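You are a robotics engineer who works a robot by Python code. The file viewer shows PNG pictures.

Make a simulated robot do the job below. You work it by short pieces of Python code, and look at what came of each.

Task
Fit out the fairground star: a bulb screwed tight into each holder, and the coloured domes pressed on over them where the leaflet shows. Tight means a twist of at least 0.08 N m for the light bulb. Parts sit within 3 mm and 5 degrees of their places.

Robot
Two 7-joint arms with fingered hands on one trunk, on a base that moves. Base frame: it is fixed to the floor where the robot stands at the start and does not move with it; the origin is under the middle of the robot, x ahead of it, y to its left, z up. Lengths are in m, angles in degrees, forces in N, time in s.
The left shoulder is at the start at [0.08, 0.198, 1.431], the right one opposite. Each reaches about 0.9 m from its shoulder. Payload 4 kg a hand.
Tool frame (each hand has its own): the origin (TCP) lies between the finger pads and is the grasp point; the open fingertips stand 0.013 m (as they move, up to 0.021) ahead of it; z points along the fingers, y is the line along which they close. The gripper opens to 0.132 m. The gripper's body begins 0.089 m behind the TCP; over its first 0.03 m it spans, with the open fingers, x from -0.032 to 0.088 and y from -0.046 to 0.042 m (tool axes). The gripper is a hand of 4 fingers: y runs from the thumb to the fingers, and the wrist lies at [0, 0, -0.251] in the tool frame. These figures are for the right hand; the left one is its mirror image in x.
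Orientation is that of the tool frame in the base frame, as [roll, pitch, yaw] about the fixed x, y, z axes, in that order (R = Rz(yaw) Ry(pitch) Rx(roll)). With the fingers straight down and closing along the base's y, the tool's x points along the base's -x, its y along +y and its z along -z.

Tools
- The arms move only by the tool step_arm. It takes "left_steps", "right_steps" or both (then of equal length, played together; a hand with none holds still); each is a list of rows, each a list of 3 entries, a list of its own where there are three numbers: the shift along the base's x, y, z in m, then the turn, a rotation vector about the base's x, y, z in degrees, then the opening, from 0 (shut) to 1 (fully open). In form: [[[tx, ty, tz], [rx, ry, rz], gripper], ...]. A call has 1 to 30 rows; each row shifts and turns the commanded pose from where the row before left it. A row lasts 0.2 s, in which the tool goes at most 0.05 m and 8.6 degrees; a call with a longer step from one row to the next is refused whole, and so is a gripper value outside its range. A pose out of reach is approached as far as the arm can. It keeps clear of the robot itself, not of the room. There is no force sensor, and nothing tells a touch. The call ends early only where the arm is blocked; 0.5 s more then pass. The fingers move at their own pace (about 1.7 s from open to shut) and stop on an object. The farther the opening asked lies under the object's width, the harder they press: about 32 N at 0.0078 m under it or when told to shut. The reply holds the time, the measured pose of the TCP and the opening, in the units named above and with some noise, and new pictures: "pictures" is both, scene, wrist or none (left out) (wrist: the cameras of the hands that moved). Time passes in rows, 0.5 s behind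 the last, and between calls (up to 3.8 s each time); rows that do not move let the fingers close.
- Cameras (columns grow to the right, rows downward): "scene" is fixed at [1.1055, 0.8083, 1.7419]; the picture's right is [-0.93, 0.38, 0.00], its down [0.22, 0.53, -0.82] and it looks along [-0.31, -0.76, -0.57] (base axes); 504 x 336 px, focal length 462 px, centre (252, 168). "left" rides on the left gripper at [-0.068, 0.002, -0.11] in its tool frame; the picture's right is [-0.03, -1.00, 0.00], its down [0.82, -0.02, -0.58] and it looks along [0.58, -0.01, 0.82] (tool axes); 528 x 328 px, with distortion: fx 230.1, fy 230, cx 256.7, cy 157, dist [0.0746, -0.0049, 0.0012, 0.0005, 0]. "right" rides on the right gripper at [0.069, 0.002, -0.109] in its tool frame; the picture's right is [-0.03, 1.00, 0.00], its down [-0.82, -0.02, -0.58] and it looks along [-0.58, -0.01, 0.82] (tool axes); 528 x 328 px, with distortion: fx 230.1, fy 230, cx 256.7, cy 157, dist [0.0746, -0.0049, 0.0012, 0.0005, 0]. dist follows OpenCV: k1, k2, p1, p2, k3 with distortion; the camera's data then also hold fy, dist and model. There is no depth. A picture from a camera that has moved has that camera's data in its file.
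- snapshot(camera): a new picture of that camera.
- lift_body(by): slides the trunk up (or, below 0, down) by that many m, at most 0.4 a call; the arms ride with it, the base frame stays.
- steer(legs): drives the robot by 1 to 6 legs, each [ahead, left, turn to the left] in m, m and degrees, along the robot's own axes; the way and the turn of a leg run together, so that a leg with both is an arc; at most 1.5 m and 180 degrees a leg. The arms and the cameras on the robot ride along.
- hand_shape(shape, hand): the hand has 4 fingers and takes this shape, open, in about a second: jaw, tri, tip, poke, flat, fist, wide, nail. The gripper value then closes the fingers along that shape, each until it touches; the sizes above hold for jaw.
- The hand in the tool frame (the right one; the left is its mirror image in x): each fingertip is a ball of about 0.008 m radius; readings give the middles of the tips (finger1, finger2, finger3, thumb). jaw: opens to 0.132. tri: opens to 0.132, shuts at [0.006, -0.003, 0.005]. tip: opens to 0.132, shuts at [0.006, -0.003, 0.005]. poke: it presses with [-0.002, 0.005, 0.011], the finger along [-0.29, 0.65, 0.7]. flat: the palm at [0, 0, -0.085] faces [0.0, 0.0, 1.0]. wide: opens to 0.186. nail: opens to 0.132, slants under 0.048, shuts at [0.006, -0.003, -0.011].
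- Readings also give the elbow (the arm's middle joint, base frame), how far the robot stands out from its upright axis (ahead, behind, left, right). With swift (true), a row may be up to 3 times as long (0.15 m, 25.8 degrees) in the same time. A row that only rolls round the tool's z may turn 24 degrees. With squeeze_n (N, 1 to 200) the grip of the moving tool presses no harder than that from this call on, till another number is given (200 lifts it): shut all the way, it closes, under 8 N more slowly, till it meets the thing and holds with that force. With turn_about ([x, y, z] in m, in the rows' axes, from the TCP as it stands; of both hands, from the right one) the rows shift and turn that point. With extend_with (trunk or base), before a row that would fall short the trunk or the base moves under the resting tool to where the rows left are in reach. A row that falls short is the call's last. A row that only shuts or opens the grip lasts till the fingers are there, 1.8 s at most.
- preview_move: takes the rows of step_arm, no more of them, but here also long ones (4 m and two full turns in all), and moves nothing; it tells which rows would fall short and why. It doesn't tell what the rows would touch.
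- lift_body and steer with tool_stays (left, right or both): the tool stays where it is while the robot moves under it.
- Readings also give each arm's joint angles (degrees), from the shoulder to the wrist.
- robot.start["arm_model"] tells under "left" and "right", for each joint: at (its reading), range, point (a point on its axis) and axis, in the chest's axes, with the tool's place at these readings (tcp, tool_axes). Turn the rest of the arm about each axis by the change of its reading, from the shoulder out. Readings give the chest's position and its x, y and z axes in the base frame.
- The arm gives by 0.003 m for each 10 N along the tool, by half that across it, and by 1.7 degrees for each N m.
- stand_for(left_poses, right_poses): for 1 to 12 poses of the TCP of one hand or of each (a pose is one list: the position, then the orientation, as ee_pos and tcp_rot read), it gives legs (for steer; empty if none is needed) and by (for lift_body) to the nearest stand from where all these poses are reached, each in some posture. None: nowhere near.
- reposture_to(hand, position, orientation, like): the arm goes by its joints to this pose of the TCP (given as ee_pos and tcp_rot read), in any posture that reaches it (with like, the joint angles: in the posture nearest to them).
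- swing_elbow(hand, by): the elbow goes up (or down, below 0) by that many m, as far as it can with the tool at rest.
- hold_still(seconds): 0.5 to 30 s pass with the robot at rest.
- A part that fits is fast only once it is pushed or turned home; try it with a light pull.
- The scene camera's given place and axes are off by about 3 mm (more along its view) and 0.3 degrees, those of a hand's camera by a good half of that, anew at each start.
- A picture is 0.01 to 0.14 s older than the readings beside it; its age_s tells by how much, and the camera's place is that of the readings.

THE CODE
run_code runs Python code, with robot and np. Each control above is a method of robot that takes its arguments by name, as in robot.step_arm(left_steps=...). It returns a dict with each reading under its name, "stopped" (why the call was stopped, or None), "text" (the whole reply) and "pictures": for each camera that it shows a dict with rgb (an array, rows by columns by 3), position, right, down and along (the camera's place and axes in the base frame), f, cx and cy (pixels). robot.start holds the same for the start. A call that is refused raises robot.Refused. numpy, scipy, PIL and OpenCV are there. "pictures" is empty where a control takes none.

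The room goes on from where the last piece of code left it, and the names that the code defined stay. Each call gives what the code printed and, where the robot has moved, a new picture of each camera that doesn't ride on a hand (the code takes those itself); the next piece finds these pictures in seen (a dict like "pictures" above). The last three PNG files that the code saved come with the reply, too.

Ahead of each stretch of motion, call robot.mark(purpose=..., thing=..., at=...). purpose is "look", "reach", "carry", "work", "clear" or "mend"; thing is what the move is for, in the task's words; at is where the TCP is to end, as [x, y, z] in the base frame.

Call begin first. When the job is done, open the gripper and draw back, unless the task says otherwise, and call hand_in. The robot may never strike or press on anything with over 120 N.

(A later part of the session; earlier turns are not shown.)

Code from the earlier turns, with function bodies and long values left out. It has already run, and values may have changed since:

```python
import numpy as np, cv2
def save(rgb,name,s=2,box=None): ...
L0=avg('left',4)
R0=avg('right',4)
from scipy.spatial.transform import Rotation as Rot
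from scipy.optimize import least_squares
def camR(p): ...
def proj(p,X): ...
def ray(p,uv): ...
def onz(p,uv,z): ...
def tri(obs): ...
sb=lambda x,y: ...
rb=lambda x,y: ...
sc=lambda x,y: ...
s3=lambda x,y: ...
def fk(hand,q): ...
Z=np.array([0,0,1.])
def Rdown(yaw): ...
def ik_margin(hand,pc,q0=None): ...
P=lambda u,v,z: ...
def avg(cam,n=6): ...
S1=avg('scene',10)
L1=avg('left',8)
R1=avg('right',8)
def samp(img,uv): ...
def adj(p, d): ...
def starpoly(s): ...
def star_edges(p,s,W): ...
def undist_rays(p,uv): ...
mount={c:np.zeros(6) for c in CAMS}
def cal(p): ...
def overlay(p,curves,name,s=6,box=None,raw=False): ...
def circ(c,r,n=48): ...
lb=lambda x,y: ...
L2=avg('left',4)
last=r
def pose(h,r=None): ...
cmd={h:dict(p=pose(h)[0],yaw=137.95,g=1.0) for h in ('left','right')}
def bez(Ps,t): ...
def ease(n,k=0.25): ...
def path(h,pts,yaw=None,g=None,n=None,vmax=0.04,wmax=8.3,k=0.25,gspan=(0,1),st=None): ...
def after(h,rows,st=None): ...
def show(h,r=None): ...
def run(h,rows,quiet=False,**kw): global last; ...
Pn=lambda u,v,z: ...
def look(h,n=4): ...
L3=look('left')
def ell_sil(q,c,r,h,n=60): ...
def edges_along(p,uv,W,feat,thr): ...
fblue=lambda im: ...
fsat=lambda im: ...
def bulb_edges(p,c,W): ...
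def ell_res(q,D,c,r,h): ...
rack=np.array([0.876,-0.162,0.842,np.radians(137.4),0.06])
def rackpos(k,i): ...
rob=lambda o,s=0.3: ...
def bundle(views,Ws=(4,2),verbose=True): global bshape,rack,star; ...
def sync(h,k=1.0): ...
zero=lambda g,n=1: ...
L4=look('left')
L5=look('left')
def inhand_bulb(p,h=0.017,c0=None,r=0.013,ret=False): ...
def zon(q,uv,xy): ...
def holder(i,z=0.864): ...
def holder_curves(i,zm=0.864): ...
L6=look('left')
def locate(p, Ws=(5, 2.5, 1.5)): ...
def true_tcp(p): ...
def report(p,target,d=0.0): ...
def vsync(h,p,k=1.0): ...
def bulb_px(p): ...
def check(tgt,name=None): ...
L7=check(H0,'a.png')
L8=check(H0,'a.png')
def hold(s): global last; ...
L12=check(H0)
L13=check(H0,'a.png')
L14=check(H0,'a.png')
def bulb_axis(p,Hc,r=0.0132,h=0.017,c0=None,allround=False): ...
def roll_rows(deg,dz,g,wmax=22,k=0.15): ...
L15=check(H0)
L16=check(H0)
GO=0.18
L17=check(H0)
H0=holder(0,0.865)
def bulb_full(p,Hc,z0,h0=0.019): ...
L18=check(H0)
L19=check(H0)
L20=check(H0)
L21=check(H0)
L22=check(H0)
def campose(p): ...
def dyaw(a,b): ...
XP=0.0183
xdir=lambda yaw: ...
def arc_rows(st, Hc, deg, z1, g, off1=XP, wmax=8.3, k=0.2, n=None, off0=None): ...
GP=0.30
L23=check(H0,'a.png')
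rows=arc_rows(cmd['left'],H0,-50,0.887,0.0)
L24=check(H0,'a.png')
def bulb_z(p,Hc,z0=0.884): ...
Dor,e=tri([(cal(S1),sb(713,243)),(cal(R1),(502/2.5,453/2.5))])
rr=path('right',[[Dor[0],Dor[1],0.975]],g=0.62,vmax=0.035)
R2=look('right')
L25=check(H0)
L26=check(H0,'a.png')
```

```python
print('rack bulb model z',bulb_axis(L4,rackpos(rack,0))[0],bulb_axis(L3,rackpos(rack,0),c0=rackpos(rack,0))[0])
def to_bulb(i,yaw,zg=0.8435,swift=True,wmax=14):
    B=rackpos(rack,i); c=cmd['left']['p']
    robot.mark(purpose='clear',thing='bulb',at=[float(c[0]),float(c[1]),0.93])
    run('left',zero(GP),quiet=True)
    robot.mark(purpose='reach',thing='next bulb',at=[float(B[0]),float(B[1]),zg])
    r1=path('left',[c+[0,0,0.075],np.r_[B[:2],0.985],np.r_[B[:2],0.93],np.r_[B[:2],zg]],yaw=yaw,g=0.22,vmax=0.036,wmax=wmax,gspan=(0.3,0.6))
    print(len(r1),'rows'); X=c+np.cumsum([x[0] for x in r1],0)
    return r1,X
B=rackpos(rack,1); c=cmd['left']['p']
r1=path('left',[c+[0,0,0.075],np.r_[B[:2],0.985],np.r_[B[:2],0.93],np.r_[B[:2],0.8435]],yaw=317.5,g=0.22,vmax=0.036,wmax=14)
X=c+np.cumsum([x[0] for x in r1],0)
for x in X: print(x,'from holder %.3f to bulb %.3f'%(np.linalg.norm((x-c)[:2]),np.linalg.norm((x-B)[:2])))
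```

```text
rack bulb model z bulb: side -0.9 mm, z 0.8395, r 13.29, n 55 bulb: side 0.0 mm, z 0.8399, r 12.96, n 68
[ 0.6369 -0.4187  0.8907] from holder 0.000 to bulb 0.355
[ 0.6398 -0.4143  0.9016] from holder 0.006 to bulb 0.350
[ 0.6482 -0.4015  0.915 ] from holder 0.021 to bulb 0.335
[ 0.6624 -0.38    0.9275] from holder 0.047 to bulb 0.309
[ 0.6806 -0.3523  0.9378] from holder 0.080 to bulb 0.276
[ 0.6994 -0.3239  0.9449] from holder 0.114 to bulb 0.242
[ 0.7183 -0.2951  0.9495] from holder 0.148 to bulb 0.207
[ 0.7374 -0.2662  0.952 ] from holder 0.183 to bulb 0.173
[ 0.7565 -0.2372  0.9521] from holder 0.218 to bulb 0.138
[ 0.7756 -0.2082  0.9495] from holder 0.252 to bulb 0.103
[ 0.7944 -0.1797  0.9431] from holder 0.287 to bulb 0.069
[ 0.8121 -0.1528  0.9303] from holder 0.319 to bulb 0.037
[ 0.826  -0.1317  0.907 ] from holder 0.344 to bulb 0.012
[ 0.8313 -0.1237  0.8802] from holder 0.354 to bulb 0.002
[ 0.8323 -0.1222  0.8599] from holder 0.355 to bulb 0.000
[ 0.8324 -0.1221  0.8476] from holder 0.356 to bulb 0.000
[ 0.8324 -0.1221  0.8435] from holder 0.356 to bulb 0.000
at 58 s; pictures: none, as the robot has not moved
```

```python
def hop(h,end,zt,yaw,g=None,rise=0.03,fall=0.03,vmax=0.036,wmax=8.3,gspan=(0.3,0.7),st=None,via=None,k=0.18):
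    # straight up by rise, a rounded arch at height zt, straight down by fall; the turn lies in the arch
    c=st or cmd[h]; g=c['g'] if g is None else g; a=c['p']; b=np.array(end,float)
    a1=a+[0,0,rise]; b1=b+[0,0,fall]; A=np.r_[a[:2],zt]; Bq=np.r_[b[:2],zt]; L=np.linalg.norm(Bq-A); d=(Bq-A)/L; rr=min(0.09,L/2)
    tt=np.linspace(0,1,40)
    seg=[[a+(a1-a)*t for t in tt],[bez([a1,A,A+d*rr],t) for t in tt],[A+d*rr+(L-2*rr)*d*t for t in tt],[bez([Bq-d*rr,Bq,b1],t) for t in tt],[b1+(b-b1)*t for t in tt]]
    Pp=np.vstack(seg); s=np.r_[0,np.cumsum(np.linalg.norm(np.diff(Pp,axis=0),axis=1)+1e-9)]
    s0,s1=rise*0.8,s[-1]-fall*0.5; n=2
    while True:
        e=ease(n,k)*s[-1]; X=np.stack([np.interp(e,s,Pp[:,j]) for j in range(3)],1)
        f=np.clip((e-s0)/(s1-s0),0,1); Y=np.interp(f,np.linspace(0,1,41),ease(40,0.12))*(yaw-c['yaw'])
        if np.linalg.norm(np.diff(X,axis=0),axis=1).max()<=vmax and abs(np.diff(Y)).max()<=wmax: break
        n+=1
    G=c['g']+(g-c['g'])*np.clip((e/s[-1]-gspan[0])/(gspan[1]-gspan[0]),0,1)
    return [[[float(v) for v in X[i+1]-X[i]],[0.,0.,float(Y[i+1]-Y[i])],float(G[i+1])] for i in range(n)]
ZB=0.8397
def at_bulb(i):
    p=look('left'); p['dv']=np.zeros(6); q=cal(p); B=rackpos(rack,i); c=np.r_[B[:2],ZB]
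    for W in (6,3,1.5):
        uv=proj(q,ell_sil(q,c,0.0131,0.017,120)); e=edges_along(p,uv,W,fblue,25); e=e[e[:,1]>uv.mean(0)[1]-6]; D=undist_rays(p,e)
        x=least_squares(lambda x:rob(ell_res(q,D,np.r_[x,ZB],0.0131,0.017),0.2),c[:2],x_scale=1e-3).x; c=np.r_[x,ZB]
    print('  bulb - tcp mm',((c-p['tcp'])*1000).round(1),'bulb - model mm',((c-B)*1000).round(1)[:2],'n',len(e))
    return p,c-p['tcp']
def to_bulb(i,yaw=317.5,zg=0.8435):
    B=rackpos(rack,i); c=cmd['left']['p']
    robot.mark(purpose='clear',thing='bulb',at=[float(c[0]),float(c[1]),0.92])
    run('left',zero(GP),quiet=True)
    robot.mark(purpose='reach',thing='next bulb',at=[float(B[0]),float(B[1]),zg])
    rows=hop('left',np.r_[B[:2],zg],0.95,yaw,g=0.22,rise=0.028,fall=0.035,wmax=16); print(len(rows),'rows')
    run('left',rows,swift=True)
    return at_bulb(i)
Lb,off=to_bulb(1); save(Lb['rgb'],'a.png',6,(150,60,360,220))
```

```text
17 rows
t 63.3 stopped None | pos [ 0.8335 -0.1214  0.8442] err mm [1.1 0.7 0.7] rot [179.9, -0.3, -42.6] yaw cmd -42.5 w 0.0299
  q [16.9, 1.4, 12.6, 81.2, 141.4, 116.5, 33.5] chest [0.2926, -0.0506, 1.4265] 
  tips [[-0.0183, 0.0234, 0.0059], [0.0183, 0.0218, 0.0056], [0.0185, -0.0231, 0.0053], [-0.0183, -0.0233, 0.0049]]
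  bulb - tcp mm [-1.8 -1.  -4.5] bulb - model mm [-0.7 -0.4] n 68
at 63 s; pictures: scene, a.png
```

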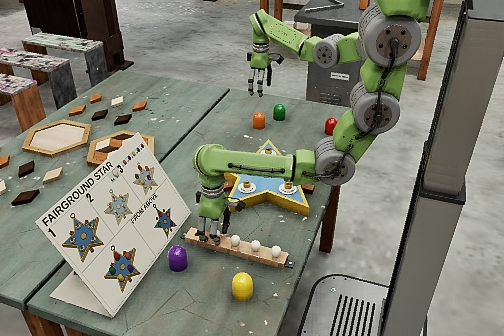

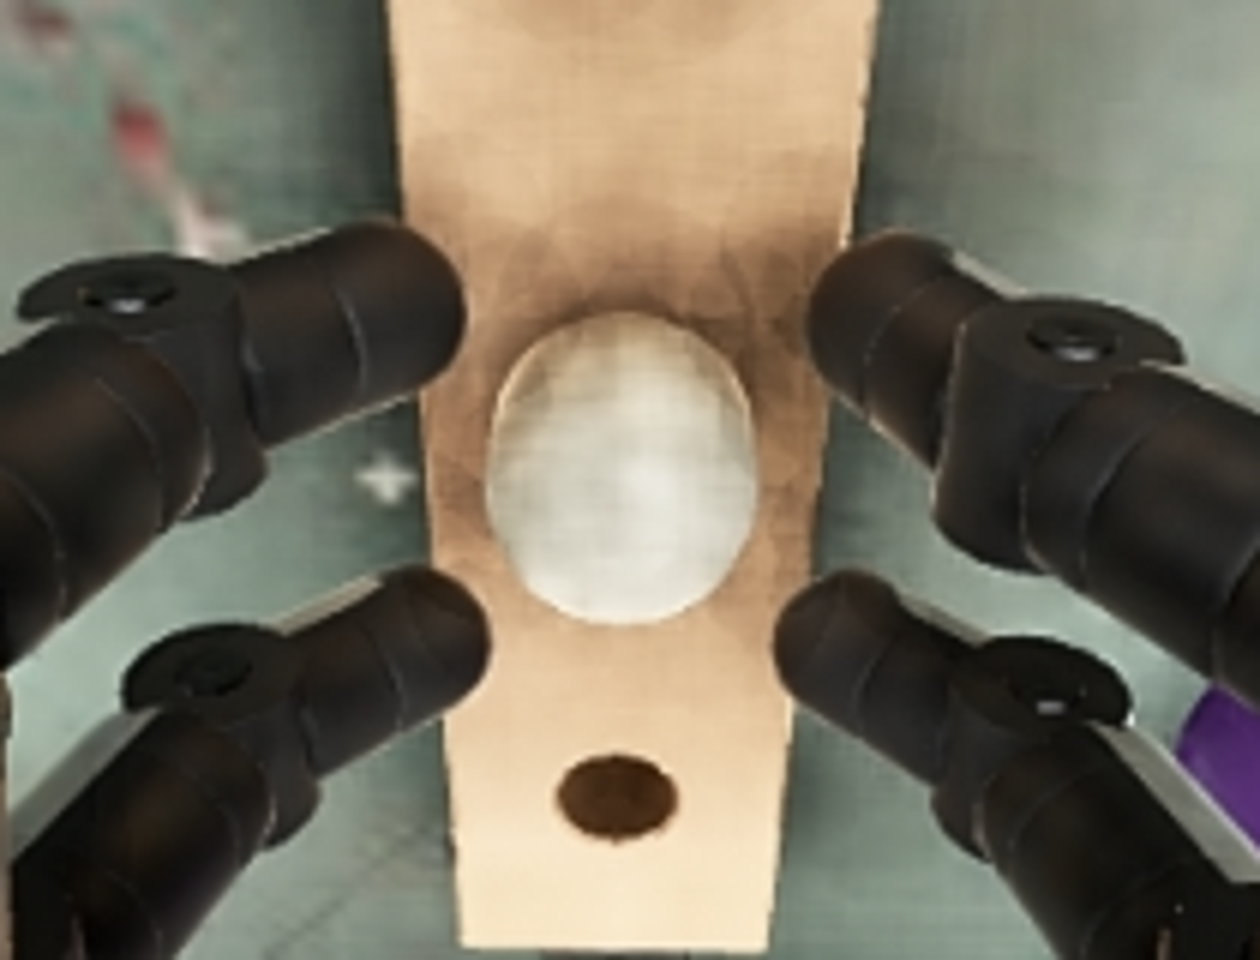

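```python
def grip_bulb(off,k=0.8):
    d=np.r_[k*off[:2],0.8*(off[2]+0.003)]
    if np.linalg.norm(d)<0.0009: rows=zero(0.0)
    else: rows=[[list(map(float,d)),[0.,0.,0.],0.16]]+zero(0.0)
    p0=cmd['left']['p'].copy()
    run('left',rows+zero(0.0),squeeze_n=15)
    p=look('left'); p['dv']=np.zeros(6); print('  bulb edge px',bulb_px(p)); return p
def to_holder(i,yaw,zt=0.95):
    Hc=holder(i,0.865)
    robot.mark(purpose='carry',thing='bulb',at=[float(Hc[0]),float(Hc[1]),0.893])
    rows=hop('left',np.r_[Hc[:2],0.901],zt,yaw,rise=0.03,fall=0.012,vmax=0.034,k=0.22); print(len(rows),'rows')
    run('left',rows)
    return Hc,check(Hc)
Lg=grip_bulb(off); print('tcp-rack mm',((Lg['tcp']-rackpos(rack,1))*1000).round(1))
save(Lg['rgb'],'a.png',6,(150,60,360,220))
```

```text
t 65.2 stopped None | pos [ 0.8322 -0.1243  0.8444] err mm [ 1.3 -1.4  2.1] rot [179.9, -0.3, -42.6] yaw cmd -42.5 w 0.0
  q [16.7, 1.2, 12.6, 81.4, 141.4, 116.4, 33.8] chest [0.2926, -0.0507, 1.4265] 
  tips [[-0.0185, 0.0064, 0.0044], [0.0179, 0.0057, 0.0037], [0.0178, -0.005, 0.005], [-0.0189, -0.0044, 0.0047]]
  bulb edge px 168.44
tcp-rack mm [-0.2 -2.2  3.5]
at 65 s; pictures: scene, a.png
```

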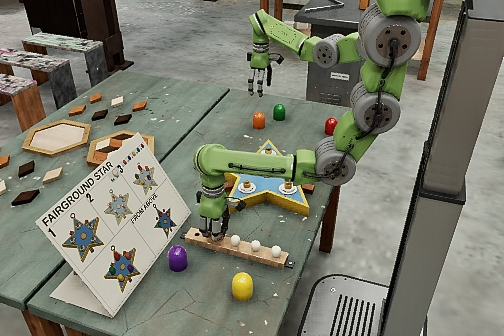

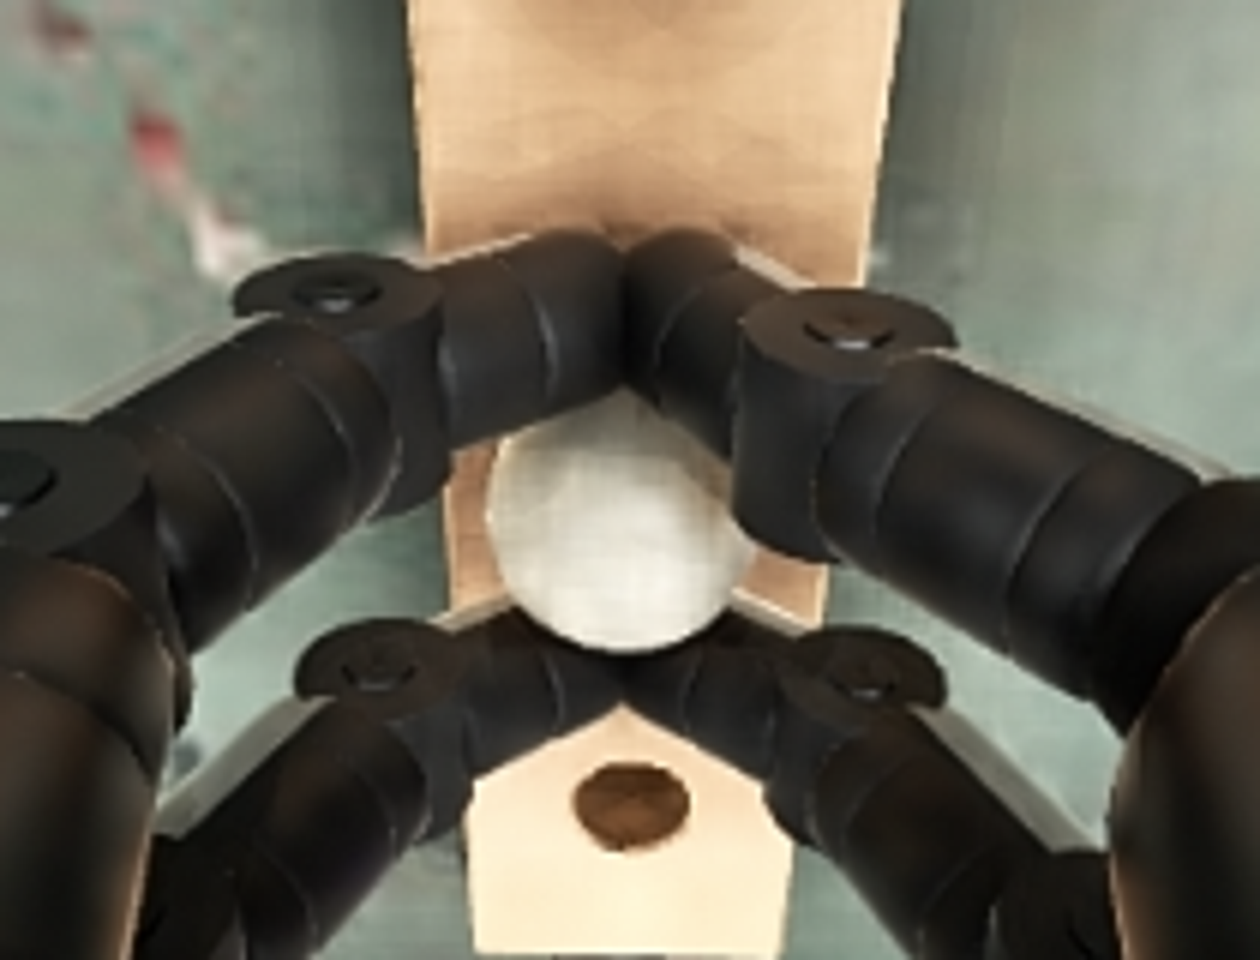

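```python
for n_,p in dict(L3=L3,L4=L4,L6=L6,L7=L7,L12=L12,L13=L13,L15=L15,L17=L17,L20=L20,L22=L22,Lb=Lb,Lg=Lg).items():
    print(n_,(p['R'].T@(p['position']-p['tcp'])*1000).round(2),(p['R'].T@p['along']).round(4),(p['R'].T@p['right']).round(4),(p.get('dv',np.zeros(6))[:3]*1000).round(1))
```

```text
L3 [ -68.37    2.12 -109.09] [ 0.5771 -0.0143  0.8166] [-0.0251 -0.9997  0.0002] [-0.2 -0.1 -0.3]
L4 [ -68.28    1.5  -110.94] [ 0.578  -0.0132  0.8159] [-0.0246 -0.9997  0.0014] [0. 0. 0.]
L6 [ -69.86    2.85 -112.03] [ 0.5791 -0.0149  0.8152] [-0.0247 -0.9997 -0.0009] [ 0.5 -0.5  0.4]
L7 [ -67.56    1.81 -109.23] [ 0.5761 -0.0156  0.8172] [-0.0273 -0.9996  0.0002] [ 0.9  0.3 -0.3]
L12 [ -69.53    1.94 -109.74] [ 0.5765 -0.0161  0.817 ] [-0.0256 -0.9997 -0.0017] [ 0.   0.7 -0.1]
L13 [ -69.19    1.16 -110.94] [ 0.5783 -0.016   0.8157] [-0.0271 -0.9997 -0.0004] [-0.3 -0.7  0.5]
L15 [ -68.06    1.37 -109.7 ] [ 0.5775 -0.0145  0.8163] [-0.0241 -0.9998 -0.0007] [ 0.1  0.1 -0.2]
L17 [ -70.1     2.29 -110.17] [ 0.5755 -0.0142  0.8178] [-0.0239 -0.9997 -0.0005] [-0.4  0.2 -0.2]
L20 [ -67.96    2.17 -110.37] [ 0.576  -0.0169  0.8173] [-0.0254 -0.9997 -0.0027] [-0.  -0.4 -0.3]
L22 [ -66.6     1.22 -109.87] [ 0.5792 -0.015   0.8151] [-0.0255 -0.9997 -0.0004] [-0.5 -1.4 -0.9]
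Lb [ -66.77    2.75 -109.55] [ 0.5778 -0.0133  0.816 ] [-0.0254 -0.9996  0.0019] [0. 0. 0.]
Lg [ -68.21    1.63 -110.06] [ 0.5786 -0.0152  0.8154] [-0.0273 -0.9997  0.0006] [0. 0. 0.]
at 65 s; pictures: none, as the robot has not moved
```

```python
allL=[L3,L4,L5,L6,L7,L8,L12,L13,L14,L15,L16,L17,L18,L19,L20,L21,L22,L23,L24,L26,Lb,Lg]
HC={}
HC['left']=(np.mean([p['R'].T@(p['position']-p['tcp']) for p in allL],0),Rot.from_matrix([p['R'].T@camR(p).T for p in allL]).mean().as_matrix())
print(HC['left'],np.std([p['R'].T@(p['position']-p['tcp']) for p in allL],0))
def fuse(p):
    # average the two noisy pose sources into the picture's camera pose
    if p.get('fused') or 'tcp' not in p or p['cam'] not in HC: return p
    t,Rc=HC[p['cam']]; pos2=p['tcp']+p['R']@t; R2_=(p['R']@Rc).T
    p['position']=(np.array(p['position'])+pos2)/2; p['right'],p['down'],p['along']=Rot.from_matrix([camR(p),R2_]).mean().as_matrix(); p['fused']=True; p['dv']=np.zeros(6); return p
def true_tcp(p):
    t,Rc=HC[p['cam']]; b=cal(p); m=mount[p['cam']]
    Rn=Rot.from_rotvec(m[3:]).as_matrix()@camR(b); pn=b['position']-Rn.T@m[:3]
    R=Rn.T@Rc.T; return pn-R@t,R
for p in allL: fuse(p)
SV=np.r_[[.0006]*3,[np.radians(.07)]*3]
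views=[S1,L0,R0,L1,R1,L2,L3,L6,L12,L15,L16,L17,L19,L22,L24,L26]
bundle(views,(3,1.5),verbose=False); H0=holder(0,0.865)
for n_,p in dict(L6=L6,L7=L7,L8=L8,L12=L12,L13=L13,L14=L14,L15=L15,L16=L16,L17=L17,L18=L18,L19=L19,L20=L20,L21=L21,L22=L22).items():
    locate(p); t,R=true_tcp(p); x=bulb_axis(p,H0)[1]; print(n_,((t-H0)*1000).round(1),Rot.from_matrix(R).as_euler('xyz',degrees=True).round(2),'axis in tool',(R.T@(np.r_[H0[:2],x[1]]-t)*1000).round(1),bulb_px(p),'z %.4f side %.1f'%(x[1],x[0]*1000))
```

```text
(array([-0.0684,  0.0017, -0.1103]), array([[-0.0258,  0.8162,  0.5773],
       [-0.9997, -0.0209, -0.0151],
       [-0.0002, -0.5775,  0.8164]])) [0.001  0.0006 0.0007]
star [ 0.5728 -0.3449  0.8414 -0.7445  0.197   0.094 ] -42.659294378687456 sd [0.2 0.2 1.3 1.1 0.3 0.1]
rack [ 0.8764 -0.1625  0.8409  2.3966  0.0598] shape [13.019  14.9598] sd [0.5 0.5 1.5 2.7 0.2 0.1 0.5]
scene [ 0.5506  2.8069 -5.3664] [ 0.1586  0.18   -0.0499] sd mm [2.4 2.3 3. ]
left [ 1.007  -1.3899 -1.4549] [ 0.1425 -0.1222  0.1013] sd mm [0.3 0.8 1.1]
right [0.412  1.0448 0.6738] [-0.127  -0.0206  0.073 ] sd mm [0.8 1.  1.1]
L6 [ 1.7  0.4 43.1] [-179.79   -0.13   40.07] axis in tool [-1.6 -0.7  1.8] 168.0 z 0.9063 side -1.2
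L7 [-1.  -1.7 30.3] [179.73  -0.19  43.99] axis in tool [ 1.9 -0.5  5.6] 168.52 z 0.8896 side -1.2
L8 [-0.   1.3 34.5] [179.82  -0.2   43.97] axis in tool [-0.9  0.9  2.5] 168.05 z 0.8970 side 0.4
L12 [-0.2 -1.4 32. ] [179.82  -0.22  43.95] axis in tool [ 1.1 -0.9  5.3] 168.0 z 0.8917 side -1.6
L13 [-0.3  0.1 28. ] [179.77  -0.2   43.95] axis in tool [0.2 0.3 3.5] 168.46 z 0.8895 side 0.0
L14 [ 0.1 -0.4 26. ] [179.72  -0.24  43.93] axis in tool [ 0.2 -0.3  1.6] 170.86 z 0.8894 side -0.1
L15 [-0.8 -0.2 24.9] [ 179.83   -0.02 -126.17] axis in tool [-0.6 -0.5  1.6] 169.18 z 0.8883 side -0.1
L16 [-0.8  0.1 23.8] [-179.85   -0.28   75.83] axis in tool [0.1 0.8 1.9] 170.0 z 0.8869 side 0.1
L17 [-1.1 -1.  24.8] [-179.88   -0.23   42.14] axis in tool [1.5 0.  2.9] 171.0 z 0.8869 side 0.4
L18 [-0.9  0.1 24.5] [ 179.9    -0.04 -122.83] axis in tool [-0.4 -0.8  3.5] 167.76 z 0.8860 side -0.0
L19 [-1.1  0.3 23.3] [179.81  -0.35  74.97] axis in tool [0.  1.2 3.7] 168.0 z 0.8846 side 0.1
L20 [-1.3 -0.3 23. ] [179.85  -0.33  42.06] axis in tool [1.2 0.6 3.5] 169.62 z 0.8845 side -0.2
L21 [-0.8 -0.2 22.2] [ 180.      0.07 -123.25] axis in tool [-0.6 -0.5  3.3] 167.33 z 0.8838 side -0.3
L22 [-1.  -1.1 22.8] [ 179.9     0.16 -123.05] axis in tool [-1.5 -0.2  4.1] 165.24 z 0.8837 side 0.2
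at 65 s; pictures: none, as the robot has not moved
```

```python
def look(h,n=4):
    q=avg(h,n); q['tcp'],q['R']=pose(h); q['tips']=np.array(last[h+'_fingertips']); return fuse(q)
def hole_px(p,i):
    q=cal(p); c=proj(q,np.r_[rackpos(rack,i)[:2],0.823])[0]; x0,y0=int(c[0])-18,int(c[1])-14
    sub=p['rgb'][y0:y0+28,x0:x0+36,0]; bg=np.percentile(sub,75); w=np.clip((bg*0.8-sub)/(bg*0.2),0,1)
    n,lab=cv2.connectedComponents((w>0.3).astype(np.uint8)); w=w*(cv2.dilate((lab==lab[14,18]).astype(np.uint8),np.ones((3,3)))>0)
    yy,xx=np.mgrid[:28,:36]; return np.array([x0+0.5+(w*xx).sum()/w.sum(),y0+0.5+(w*yy).sum()/w.sum()])
def rack_in_hand(p,i):
    # where hole i lies in the hand, from the empty hole i-1
    t,R=true_tcp(p); X=onz(cal(p),hole_px(p,i-1),0.823)+rackpos(rack,i)-rackpos(rack,i-1); return R.T@(X-t)
for p in (Lb,Lg): print(hole_px(p,0),(rack_in_hand(p,1)*1000).round(1),true_tcp(p)[0])
def bulb_in_hand(p,d):
    q=cal(p); t,R=true_tcp(p); C=lambda x:t+R@np.r_[x,d]; x=np.zeros(2)
    for W in (7,3,1.5):
        uv=proj(q,ell_sil(q,C(x),0.0132,0.017,120)); e=edges_along(p,uv,W,fblue,25); e=e[e[:,1]>uv.mean(0)[1]-3]; D=undist_rays(p,e)
        x=least_squares(lambda x:rob(ell_res(q,D,C(x),0.0132,0.017),0.2),x,x_scale=1e-3).x
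    return np.r_[x,d]
for p in (L4,Lb,Lg): print((bulb_in_hand(p,true_tcp(p)[0][2]-ZB)*1000).round(1))
print((bulb_in_hand(L12,0.0038)*1000).round(1))
```

```text
[252.9164 192.9405] [-2.8  0.8 20.8] [ 0.8337 -0.1224  0.8439]
[255.2626 194.2288] [-1.  -1.1 21.3] [ 0.8324 -0.1244  0.8443]
[-0.6  0.6  3.5]
[-2.5  1.   4.2]
[1.2 0.8 4.6]
[0.2 0.7 3.8]
at 65 s; pictures: none, as the robot has not moved
```

```python
def check(tgt,name=None,pt=(0,0,0.0317),z0=None):
    p=look('left'); locate(p); t,R=true_tcp(p); x=t+R@np.array(pt); p['err']=x-tgt
    print('  vis tcp',t,Rot.from_matrix(R).as_euler('xyz',degrees=True).round(2),'pt-target mm',(p['err']*1000).round(1),'vis-cmd',((t-cmd['left']['p'])*1000).round(1),p.get('fit')[:2],'px',bulb_px(p))
    if z0: print('    ',bulb_axis(p,tgt,c0=np.r_[tgt[:2],z0])[0])
    if name: save(p['rgb'],name,6,(150,60,360,220))
    return p
def to_holder(i,yaw,foot,zt=0.95):
    Hc=holder(i,0.865); e=np.r_[Hc[:2],0.901]-Rdown(yaw)@np.r_[foot,0]
    robot.mark(purpose='carry',thing='bulb',at=[float(Hc[0]),float(Hc[1]),0.893])
    rows=hop('left',e,zt,yaw,rise=0.03,fall=0.012,vmax=0.036,k=0.2); print(len(rows),'rows')
    run('left',rows)
    return Hc,check(Hc,'a.png',np.r_[foot,0.032])
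foot=np.array([-0.0008,-0.0008])
Hc,Lh=to_holder(4,390,foot)
```

```text
20 rows
t 69.7 stopped None | pos [ 0.5279 -0.4472  0.9019] err mm [ 0.8 -0.2  0.9] rot [-179.7, -0.2, 30.2] yaw cmd 30.0 w 0.0
  q [-42.8, 28.6, -2.5, 72.6, 137.5, 122.6, 162.6] chest [0.2911, -0.0521, 1.4273] 
  tips [[-0.0185, 0.0064, 0.0044], [0.0179, 0.0057, 0.0037], [0.0178, -0.005, 0.005], [-0.0189, -0.0044, 0.0047]]
  vis tcp [ 0.5278 -0.4477  0.9016] [-179.74   -0.25   30.27] pt-target mm [ 0.7 -0.6  4.6] vis-cmd [ 0.7 -0.7  0.6] (137, 0.09) px 168.48
at 70 s; pictures: scene, a.png
```

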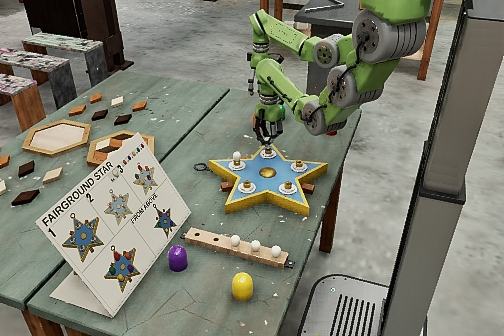

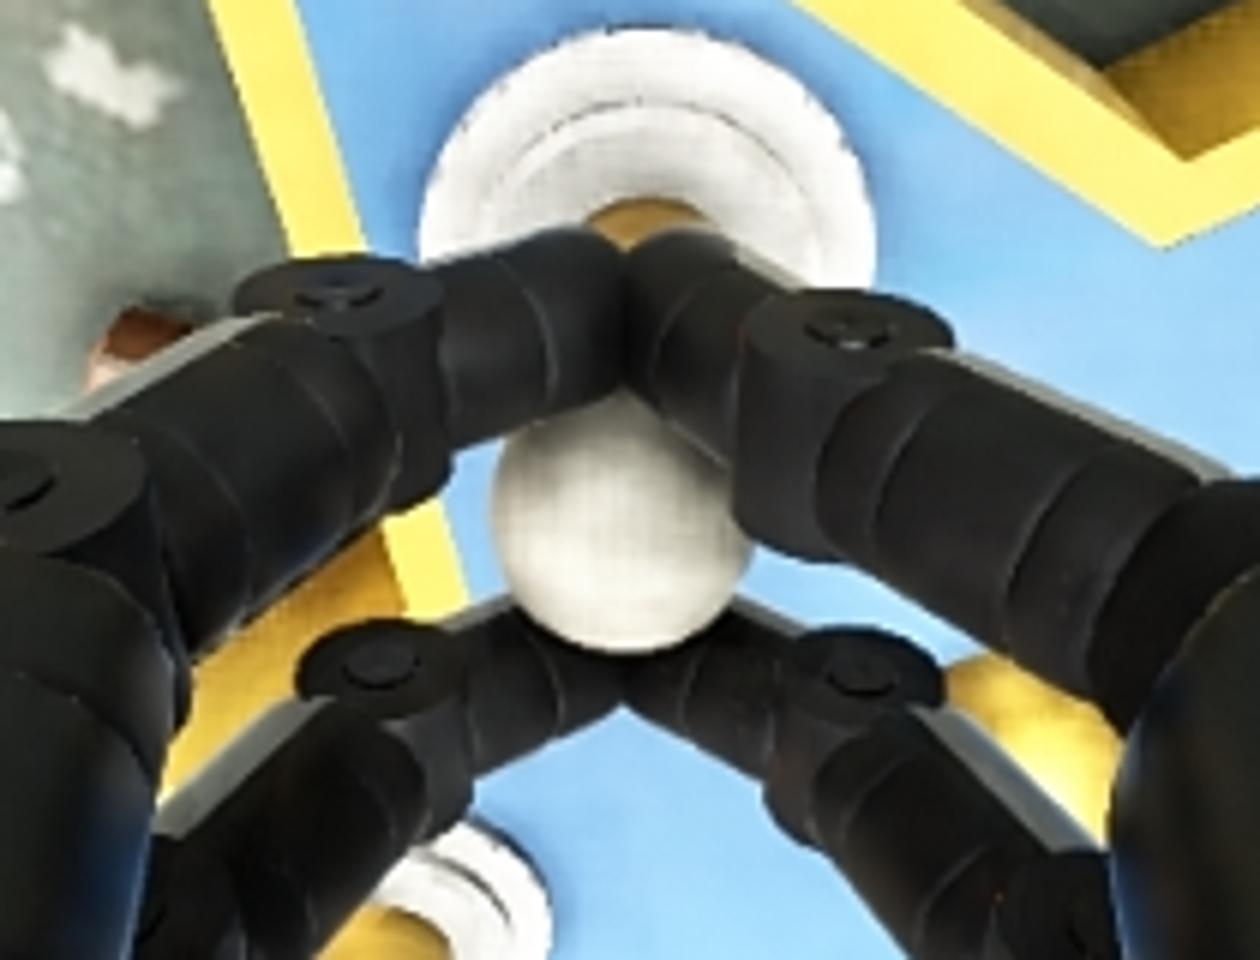

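```python
def seat(Hc,p,foot,dyaw=0.0,k=0.7):
    vsync('left',p,k); c=cmd['left']; R=Rdown(c['yaw'])
    a=np.r_[Hc[:2],0]-R@np.r_[foot,0]; b=np.r_[Hc[:2],0]-R@np.array([0.0001,0.0004,0])
    X=[c['p'],a+[0,0,0.8990],a+[0,0,0.8965],a+[0,0,0.8945],(a+b)/2+[0,0,0.8932],b+[0,0,0.8922]]
    rows=[[list(map(float,X[j+1]-X[j])),[0.,0.,dyaw/5],0.0] for j in range(5)]
    run('left',rows)
    return check(Hc,'a.png',z0=0.8894)
Ls=seat(Hc,Lh,foot,2.0)
```

```text
t 71.1 stopped None | pos [ 0.5267 -0.4469  0.8939] err mm [ 0.9 -0.5  1.7] rot [180.0, -0.4, 31.9] yaw cmd 32.0 w 0.0
  q [-43.1, 28.5, -3.2, 72.0, 138.7, 120.1, 165.9] chest [0.2913, -0.052, 1.4272] 
  tips [[-0.0185, 0.0064, 0.0044], [0.0183, 0.0057, 0.0041], [0.0178, -0.005, 0.005], [-0.0189, -0.0044, 0.0047]]
  vis tcp [ 0.5261 -0.4467  0.8929] [179.97  -0.27  31.84] pt-target mm [ 0.1  0.  -3.8] vis-cmd [ 0.3 -0.3  0.7] (134, 0.09) px 168.35
     bulb: side 0.0 mm, z 0.8895, r 13.37, n 35
at 71 s; pictures: scene, a.png
```

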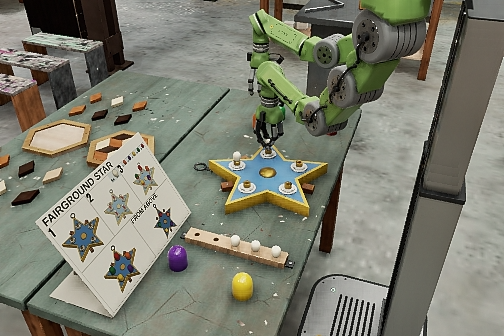

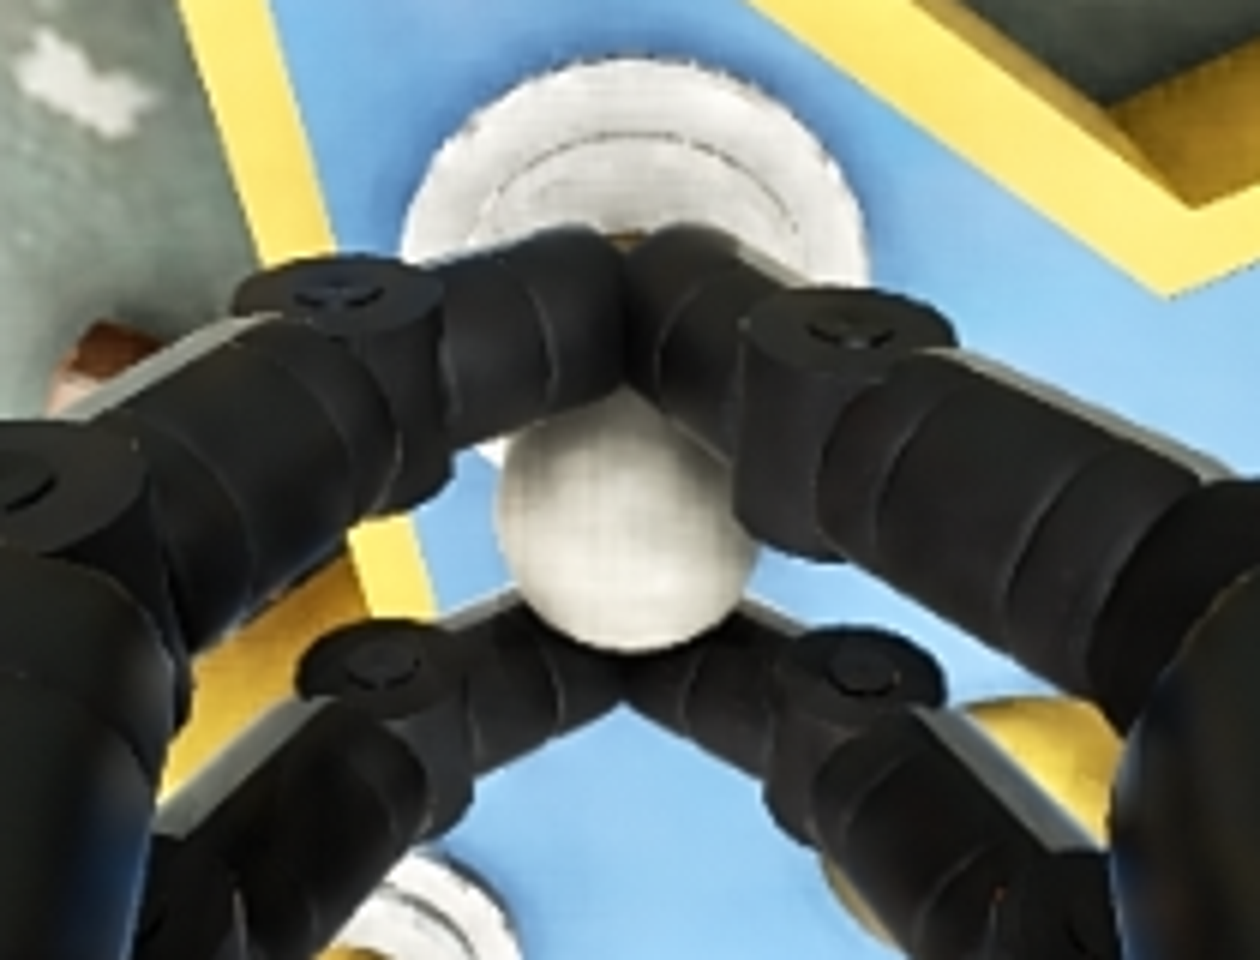

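```python
def stroke1(Hc,deg=-328):
    robot.mark(purpose='work',thing='bulb',at=[float(Hc[0]),float(Hc[1]),0.887])
    run('left',roll_rows(deg,-0.0028,0.0,k=0.1))
    return check(Hc,'a.png',z0=0.887)
La=stroke1(Hc)
```

```text
t 75.0 stopped None | pos [ 0.5258 -0.4462  0.8902] err mm [0.  0.2 0.8] rot [-180.0, -0.7, 64.2] yaw cmd 64.0 w 0.0
  q [-43.1, 19.6, 17.2, 58.0, 140.4, 117.1, -160.1] chest [0.2918, -0.0512, 1.4239] 
  tips [[-0.0185, 0.0064, 0.0044], [0.0175, 0.0048, 0.005], [0.0178, -0.005, 0.005], [-0.0189, -0.0044, 0.0047]]
  vis tcp [ 0.5259 -0.4466  0.8896] [179.93  -0.6   64.03] pt-target mm [ 0.   0.3 -7.1] vis-cmd [ 0.1 -0.2  0.2] (94, 0.11) px 169.03
     bulb: side -0.1 mm, z 0.8869, r 13.38, n 36
at 75 s; pictures: scene, a.png
```

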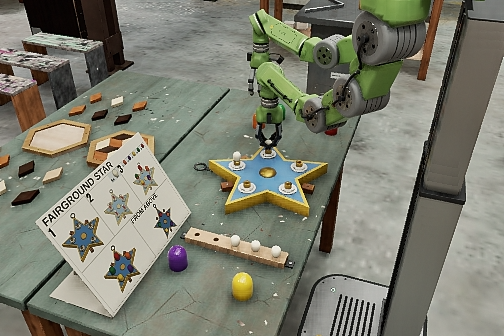

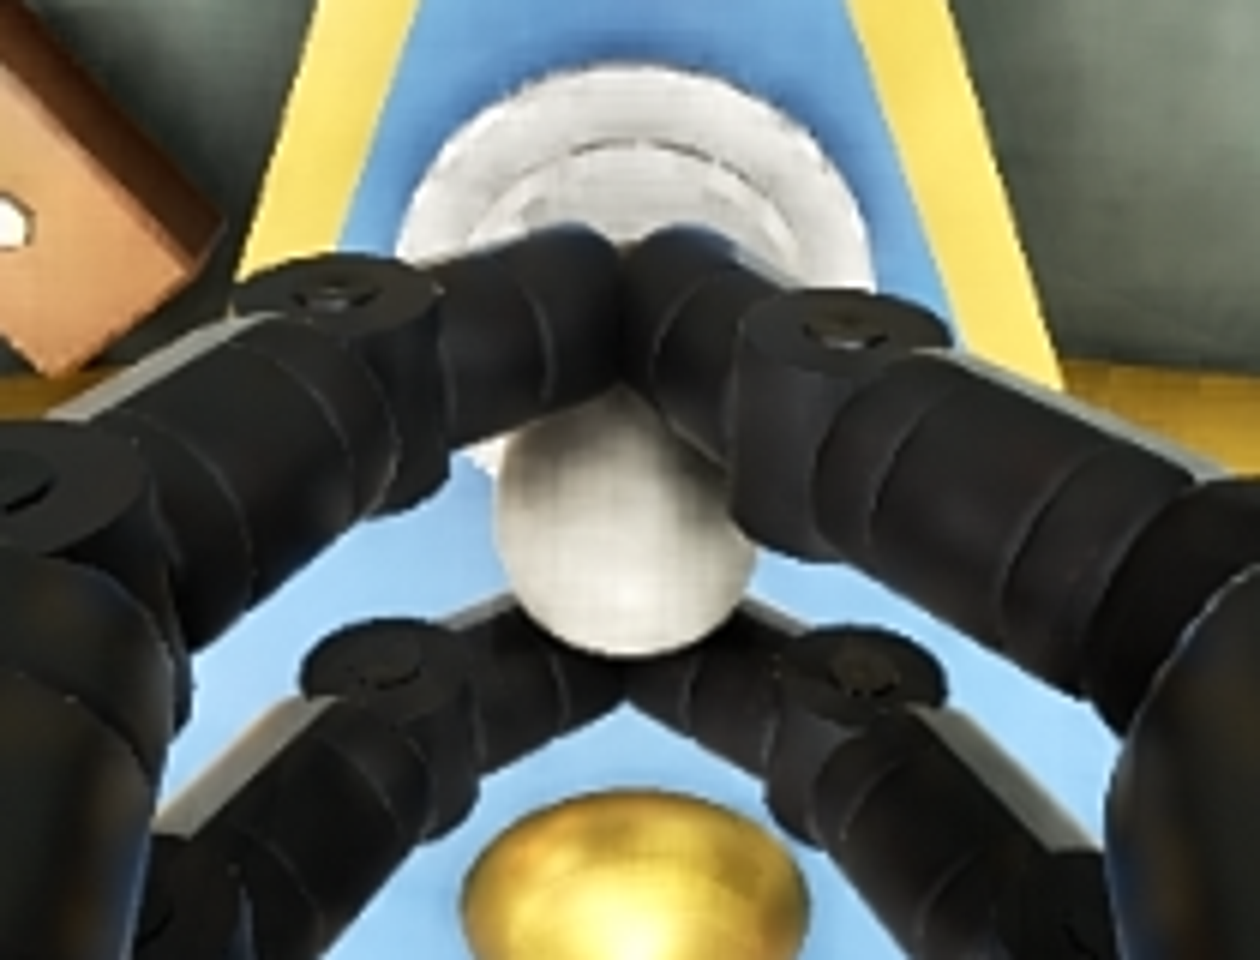

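```python
def stroke2(Hc,back=327,deg=-330):
    c=cmd['left']['p']
    run('left',zero(GO)+roll_rows(back,0.8902-c[2],GO,wmax=23.5,k=0.1),quiet=True)
    run('left',zero(0.0)+roll_rows(deg,-0.0026,0.0,k=0.1),squeeze_n=15)
    return check(Hc,None,z0=0.8846)
def pinch(Hc,deg=140):
    st=dict(cmd['left'],g=GP)
    run('left',zero(GP)+arc_rows(st,Hc,deg,0.887,GP,off0=0.0,wmax=20),swift=True,quiet=True)
    p=look('left'); locate(p); t,R=true_tcp(p); print('  axis in hand mm',(R.T@(np.r_[Hc[:2],0.882]-t)*1000).round(1),bulb_z(p,Hc,0.8846))
    return p
def tighten(Hc,deg=140):
    run('left',zero(0.0,2)+arc_rows(cmd['left'],Hc,-deg,0.8866,0.0,wmax=12),swift=True,squeeze_n=17)
    return check(Hc,'a.png',pt=(-XP,0,0.005),z0=0.884)
Lc=stroke2(Hc)
Lp=pinch(Hc)
```

```text
t 84.3 stopped None | pos [ 0.5258 -0.4471  0.8875] err mm [ 0.  -0.7 -0.1] rot [179.9, -0.5, 61.1] yaw cmd 61.0 w 0.0001
  q [-43.1, 17.0, 23.2, 54.6, 140.5, 116.7, -163.0] chest [0.2904, -0.0529, 1.4166] 
  tips [[-0.0177, 0.0066, 0.0049], [0.0177, 0.0048, 0.0046], [0.0184, -0.0051, 0.0044], [-0.0192, -0.0048, 0.0036]]
  vis tcp [ 0.5257 -0.4464  0.8878] [179.85  -0.48  60.99] pt-target mm [-0.2  0.5 -8.9] vis-cmd [-0.1 -0.   0.2] (94, 0.12) px 168.44
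     bulb: side 0.1 mm, z 0.8845, r 13.39, n 36
  axis in hand mm [-18.2  -0.5   4.8] bulb: side -0.0 mm, z 0.8850, r 13.24, n 45
at 87 s; pictures: scene
```

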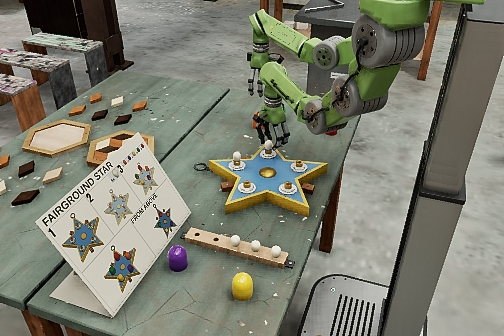

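```python
Lt=tighten(Hc); print(last['right_joint angles'])
```

```text
t 92.0 stopped None | pos [ 0.5358 -0.4312  0.8876] err mm [ 0.9 -0.5  1. ] rot [-179.7, -0.7, 61.2] yaw cmd 61.0 w 0.0128
  q [-41.8, 12.3, 27.8, 55.3, 140.1, 117.8, -164.7] chest [0.2907, -0.0531, 1.4166] 
  tips [[-0.018, 0.0178, 0.0045], [0.018, 0.0051, 0.0063], [0.018, -0.0056, 0.0051], [-0.0177, -0.0189, 0.0047]]
  vis tcp [ 0.5349 -0.4311  0.8867] [-179.86   -0.55   61.21] pt-target mm [ 0.  -0.4 16.5] vis-cmd [-0.  -0.4  0.1] (94, 0.1) px 180.13
     bulb: side 0.0 mm, z 0.8850, r 12.97, n 20
[21.7, 16.7, 39.4, 47.6, 132.7, 130.4, 21.1]
at 92 s; pictures: scene, a.png
```

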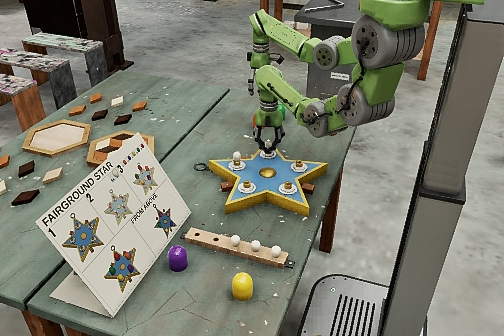

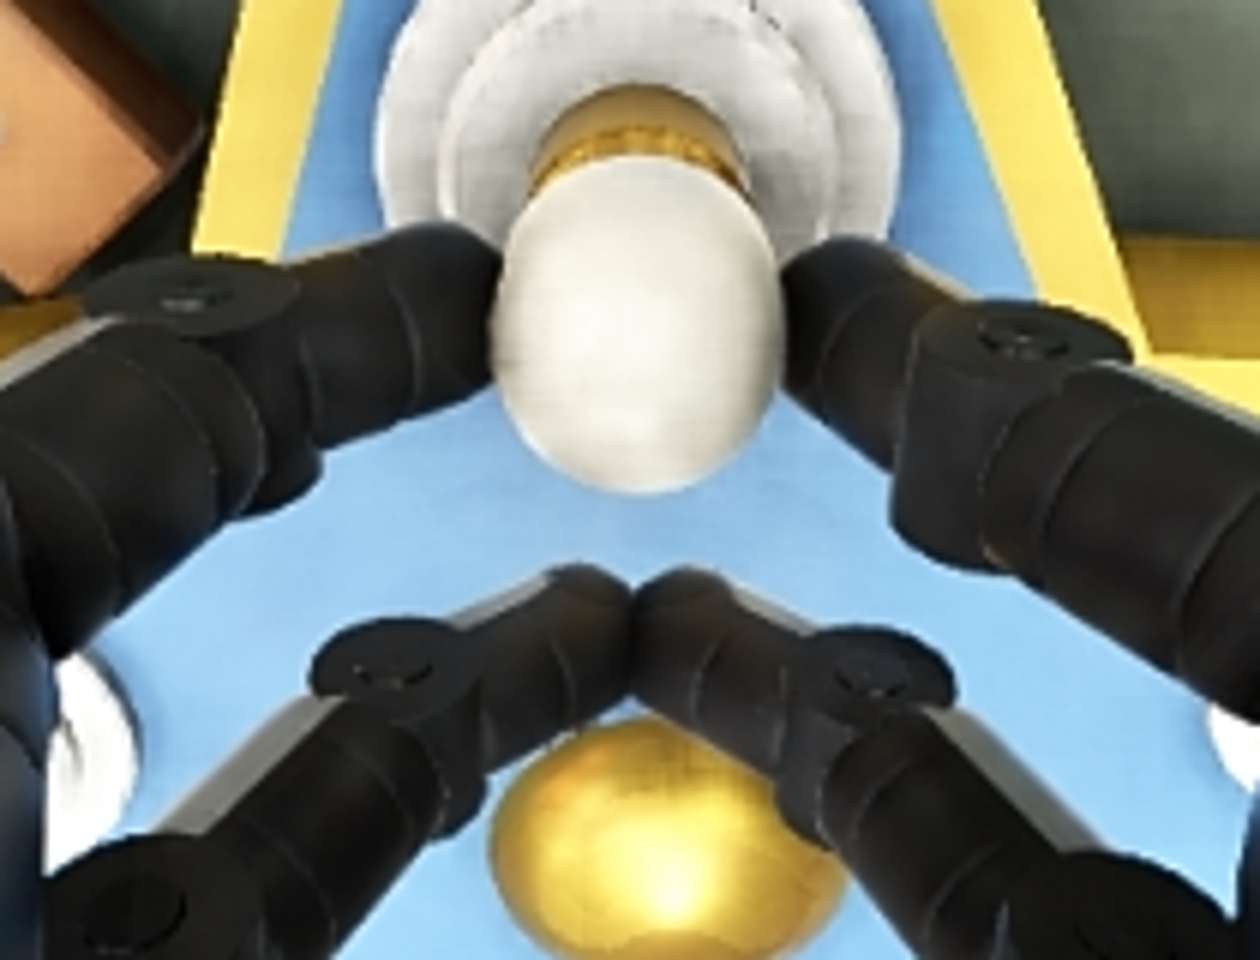

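```python
fmin=lambda im: im.min(-1)
def bulb_h(p,Hc,z0=0.884):
    q=cal(p); o=q['position']; fw=np.r_[(Hc-o)[:2],0]; fw/=np.linalg.norm(fw); lat=np.cross(Z,fw)
    x=np.array([0,z0]); C=lambda x:np.r_[(Hc+lat*x[0])[:2],x[1]]
    for W in (3,1.5):
        uv=proj(q,ell_sil(q,C(x),0.0132,0.017,200)); c=uv.mean(0); e=edges_along(p,uv,W,fmin,15); e=e[(e[:,1]>c[1])&(abs(e[:,0]-c[0])<15)]; D=undist_rays(p,e)
        x=least_squares(lambda x:rob(ell_res(q,D,C(x),0.0132,0.017),0.2),x,x_scale=1e-3).x
    return round(x[1]*1000,2),round(x[0]*1000,1),len(e)
for p in (L23,L24,L25,L26): fuse(p); locate(p)
print('bulb1',[bulb_h(p,H0) for p in (L19,L20,L21,L22,L23,L24,L25,L26)])
print('bulb2',[bulb_h(p,Hc) for p in (Lc,Lp,Lt)])
```

```text
bulb1 [(np.float64(884.67), np.float64(0.1), 44), (np.float64(884.41), np.float64(-0.2), 44), (np.float64(883.81), np.float64(-0.1), 43), (np.float64(883.66), np.float64(0.3), 44), (np.float64(883.82), np.float64(-0.1), 42), (np.float64(883.84), np.float64(-0.1), 40), (np.float64(883.63), np.float64(0.0), 39), (np.float64(883.72), np.float64(-0.1), 37)]
bulb2 [(np.float64(884.59), np.float64(0.1), 43), (np.float64(885.0), np.float64(-0.0), 41), (np.float64(884.18), np.float64(0.0), 41)]
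at 92 s; pictures: none, as the robot has not moved
```

```python
def local_axis(p,Hc,zb=0.8505,rb_=0.0118):
    q=cal(p); o=q['position']; a0=np.arctan2(*(o-Hc)[[1,0]]); an=a0+np.linspace(-0.9,0.9,41); x=Hc[:2].copy()
    for W in (4,2,1.5):
        X=np.stack([x[0]+rb_*np.cos(an),x[1]+rb_*np.sin(an),np.full(41,zb)],1); uv=proj(q,X); uo=proj(q,X+0.001*np.stack([np.cos(an),np.sin(an),0*an],1)); n=uo-uv; n/=np.linalg.norm(n,axis=1)[:,None]
        ss=np.arange(-W-1,W+1.01,0.1); F=p['rgb'][...,0]-p['rgb'][...,2]; pts=[]
        for a,b in zip(uv,n):
            f=samp(F,a+ss[:,None]*b); g=f[:-14]-f[14:]; j=np.argmax(g)
            if g[j]<20: continue
            w=np.clip(g-0.6*g[j],0,None); w[abs(np.arange(len(g))-j)>10]=0; pts.append(onz(q,a+b*(ss[7:-7]*w).sum()/w.sum(),zb)[:2])
        pts=np.array(pts); x=least_squares(lambda x:(np.linalg.norm(pts-x,axis=1)-rb_)*1000,x,x_scale=1e-3,loss='soft_l1',f_scale=0.2).x
    fw=(Hc-o)[:2]; fw/=np.linalg.norm(fw); d=(x-Hc[:2])@fw
    return np.r_[Hc[:2]+d*fw,Hc[2]],d*1000
def bulb_rel(p,Hc,z0=0.884):
    A,d=local_axis(p,Hc); return 'z %.2f (axis shift %.2f)'%(bulb_h(p,A,z0)[0],d)
for n_,p in dict(L17=L17,L20=L20,L22=L22,L23=L23,L24=L24,L25=L25,L26=L26).items(): print(n_,bulb_rel(p,H0,0.886 if n_=='L17' else 0.884))
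for n_,p in dict(Lp=Lp,Lt=Lt).items(): print(n_,bulb_rel(p,Hc))
```

```text
L17 z 886.06 (axis shift 0.62)
L20 z 883.62 (axis shift 0.65)
L22 z 882.84 (axis shift 0.62)
L23 z 883.16 (axis shift 0.40)
L24 z 883.14 (axis shift 0.43)
L25 z 882.96 (axis shift 0.42)
L26 z 882.94 (axis shift 0.47)
Lp z 884.35 (axis shift 0.41)
Lt z 883.43 (axis shift 0.48)
at 92 s; pictures: none, as the robot has not moved
```

```python
st=dict(cmd['left'],g=GP)
run('left',zero(GP)+arc_rows(st,Hc,90,0.887,GP,wmax=20),swift=True,quiet=True)
Lt2=tighten(Hc,90)
print(bulb_rel(Lt,Hc),bulb_rel(Lt2,Hc),bulb_h(Lt,Hc),bulb_h(Lt2,Hc))
```

```text
t 98.6 stopped None | pos [ 0.5356 -0.4305  0.8873] err mm [0.7 0.2 0.7] rot [179.9, -0.6, 61.0] yaw cmd 61.0 w 0.0119
  q [-42.0, 11.6, 28.8, 55.5, 139.5, 118.5, -165.1] chest [0.2913, -0.0531, 1.4129] 
  tips [[-0.0187, 0.0179, 0.0054], [0.0177, 0.0037, 0.0046], [0.0178, -0.0058, 0.004], [-0.0182, -0.0167, 0.0049]]
  vis tcp [ 0.5348 -0.4306  0.8871] [179.83  -0.56  61.  ] pt-target mm [-0.1  0.2 16.9] vis-cmd [-0.1  0.1  0.5] (94, 0.11) px 157.54
     bulb: side -0.0 mm, z 0.8843, r 12.83, n 23
z 883.43 (axis shift 0.48) z 883.04 (axis shift 0.49) (np.float64(884.18), np.float64(0.0), 41) (np.float64(883.83), np.float64(0.1), 40)
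at 99 s; pictures: scene, a.png
```

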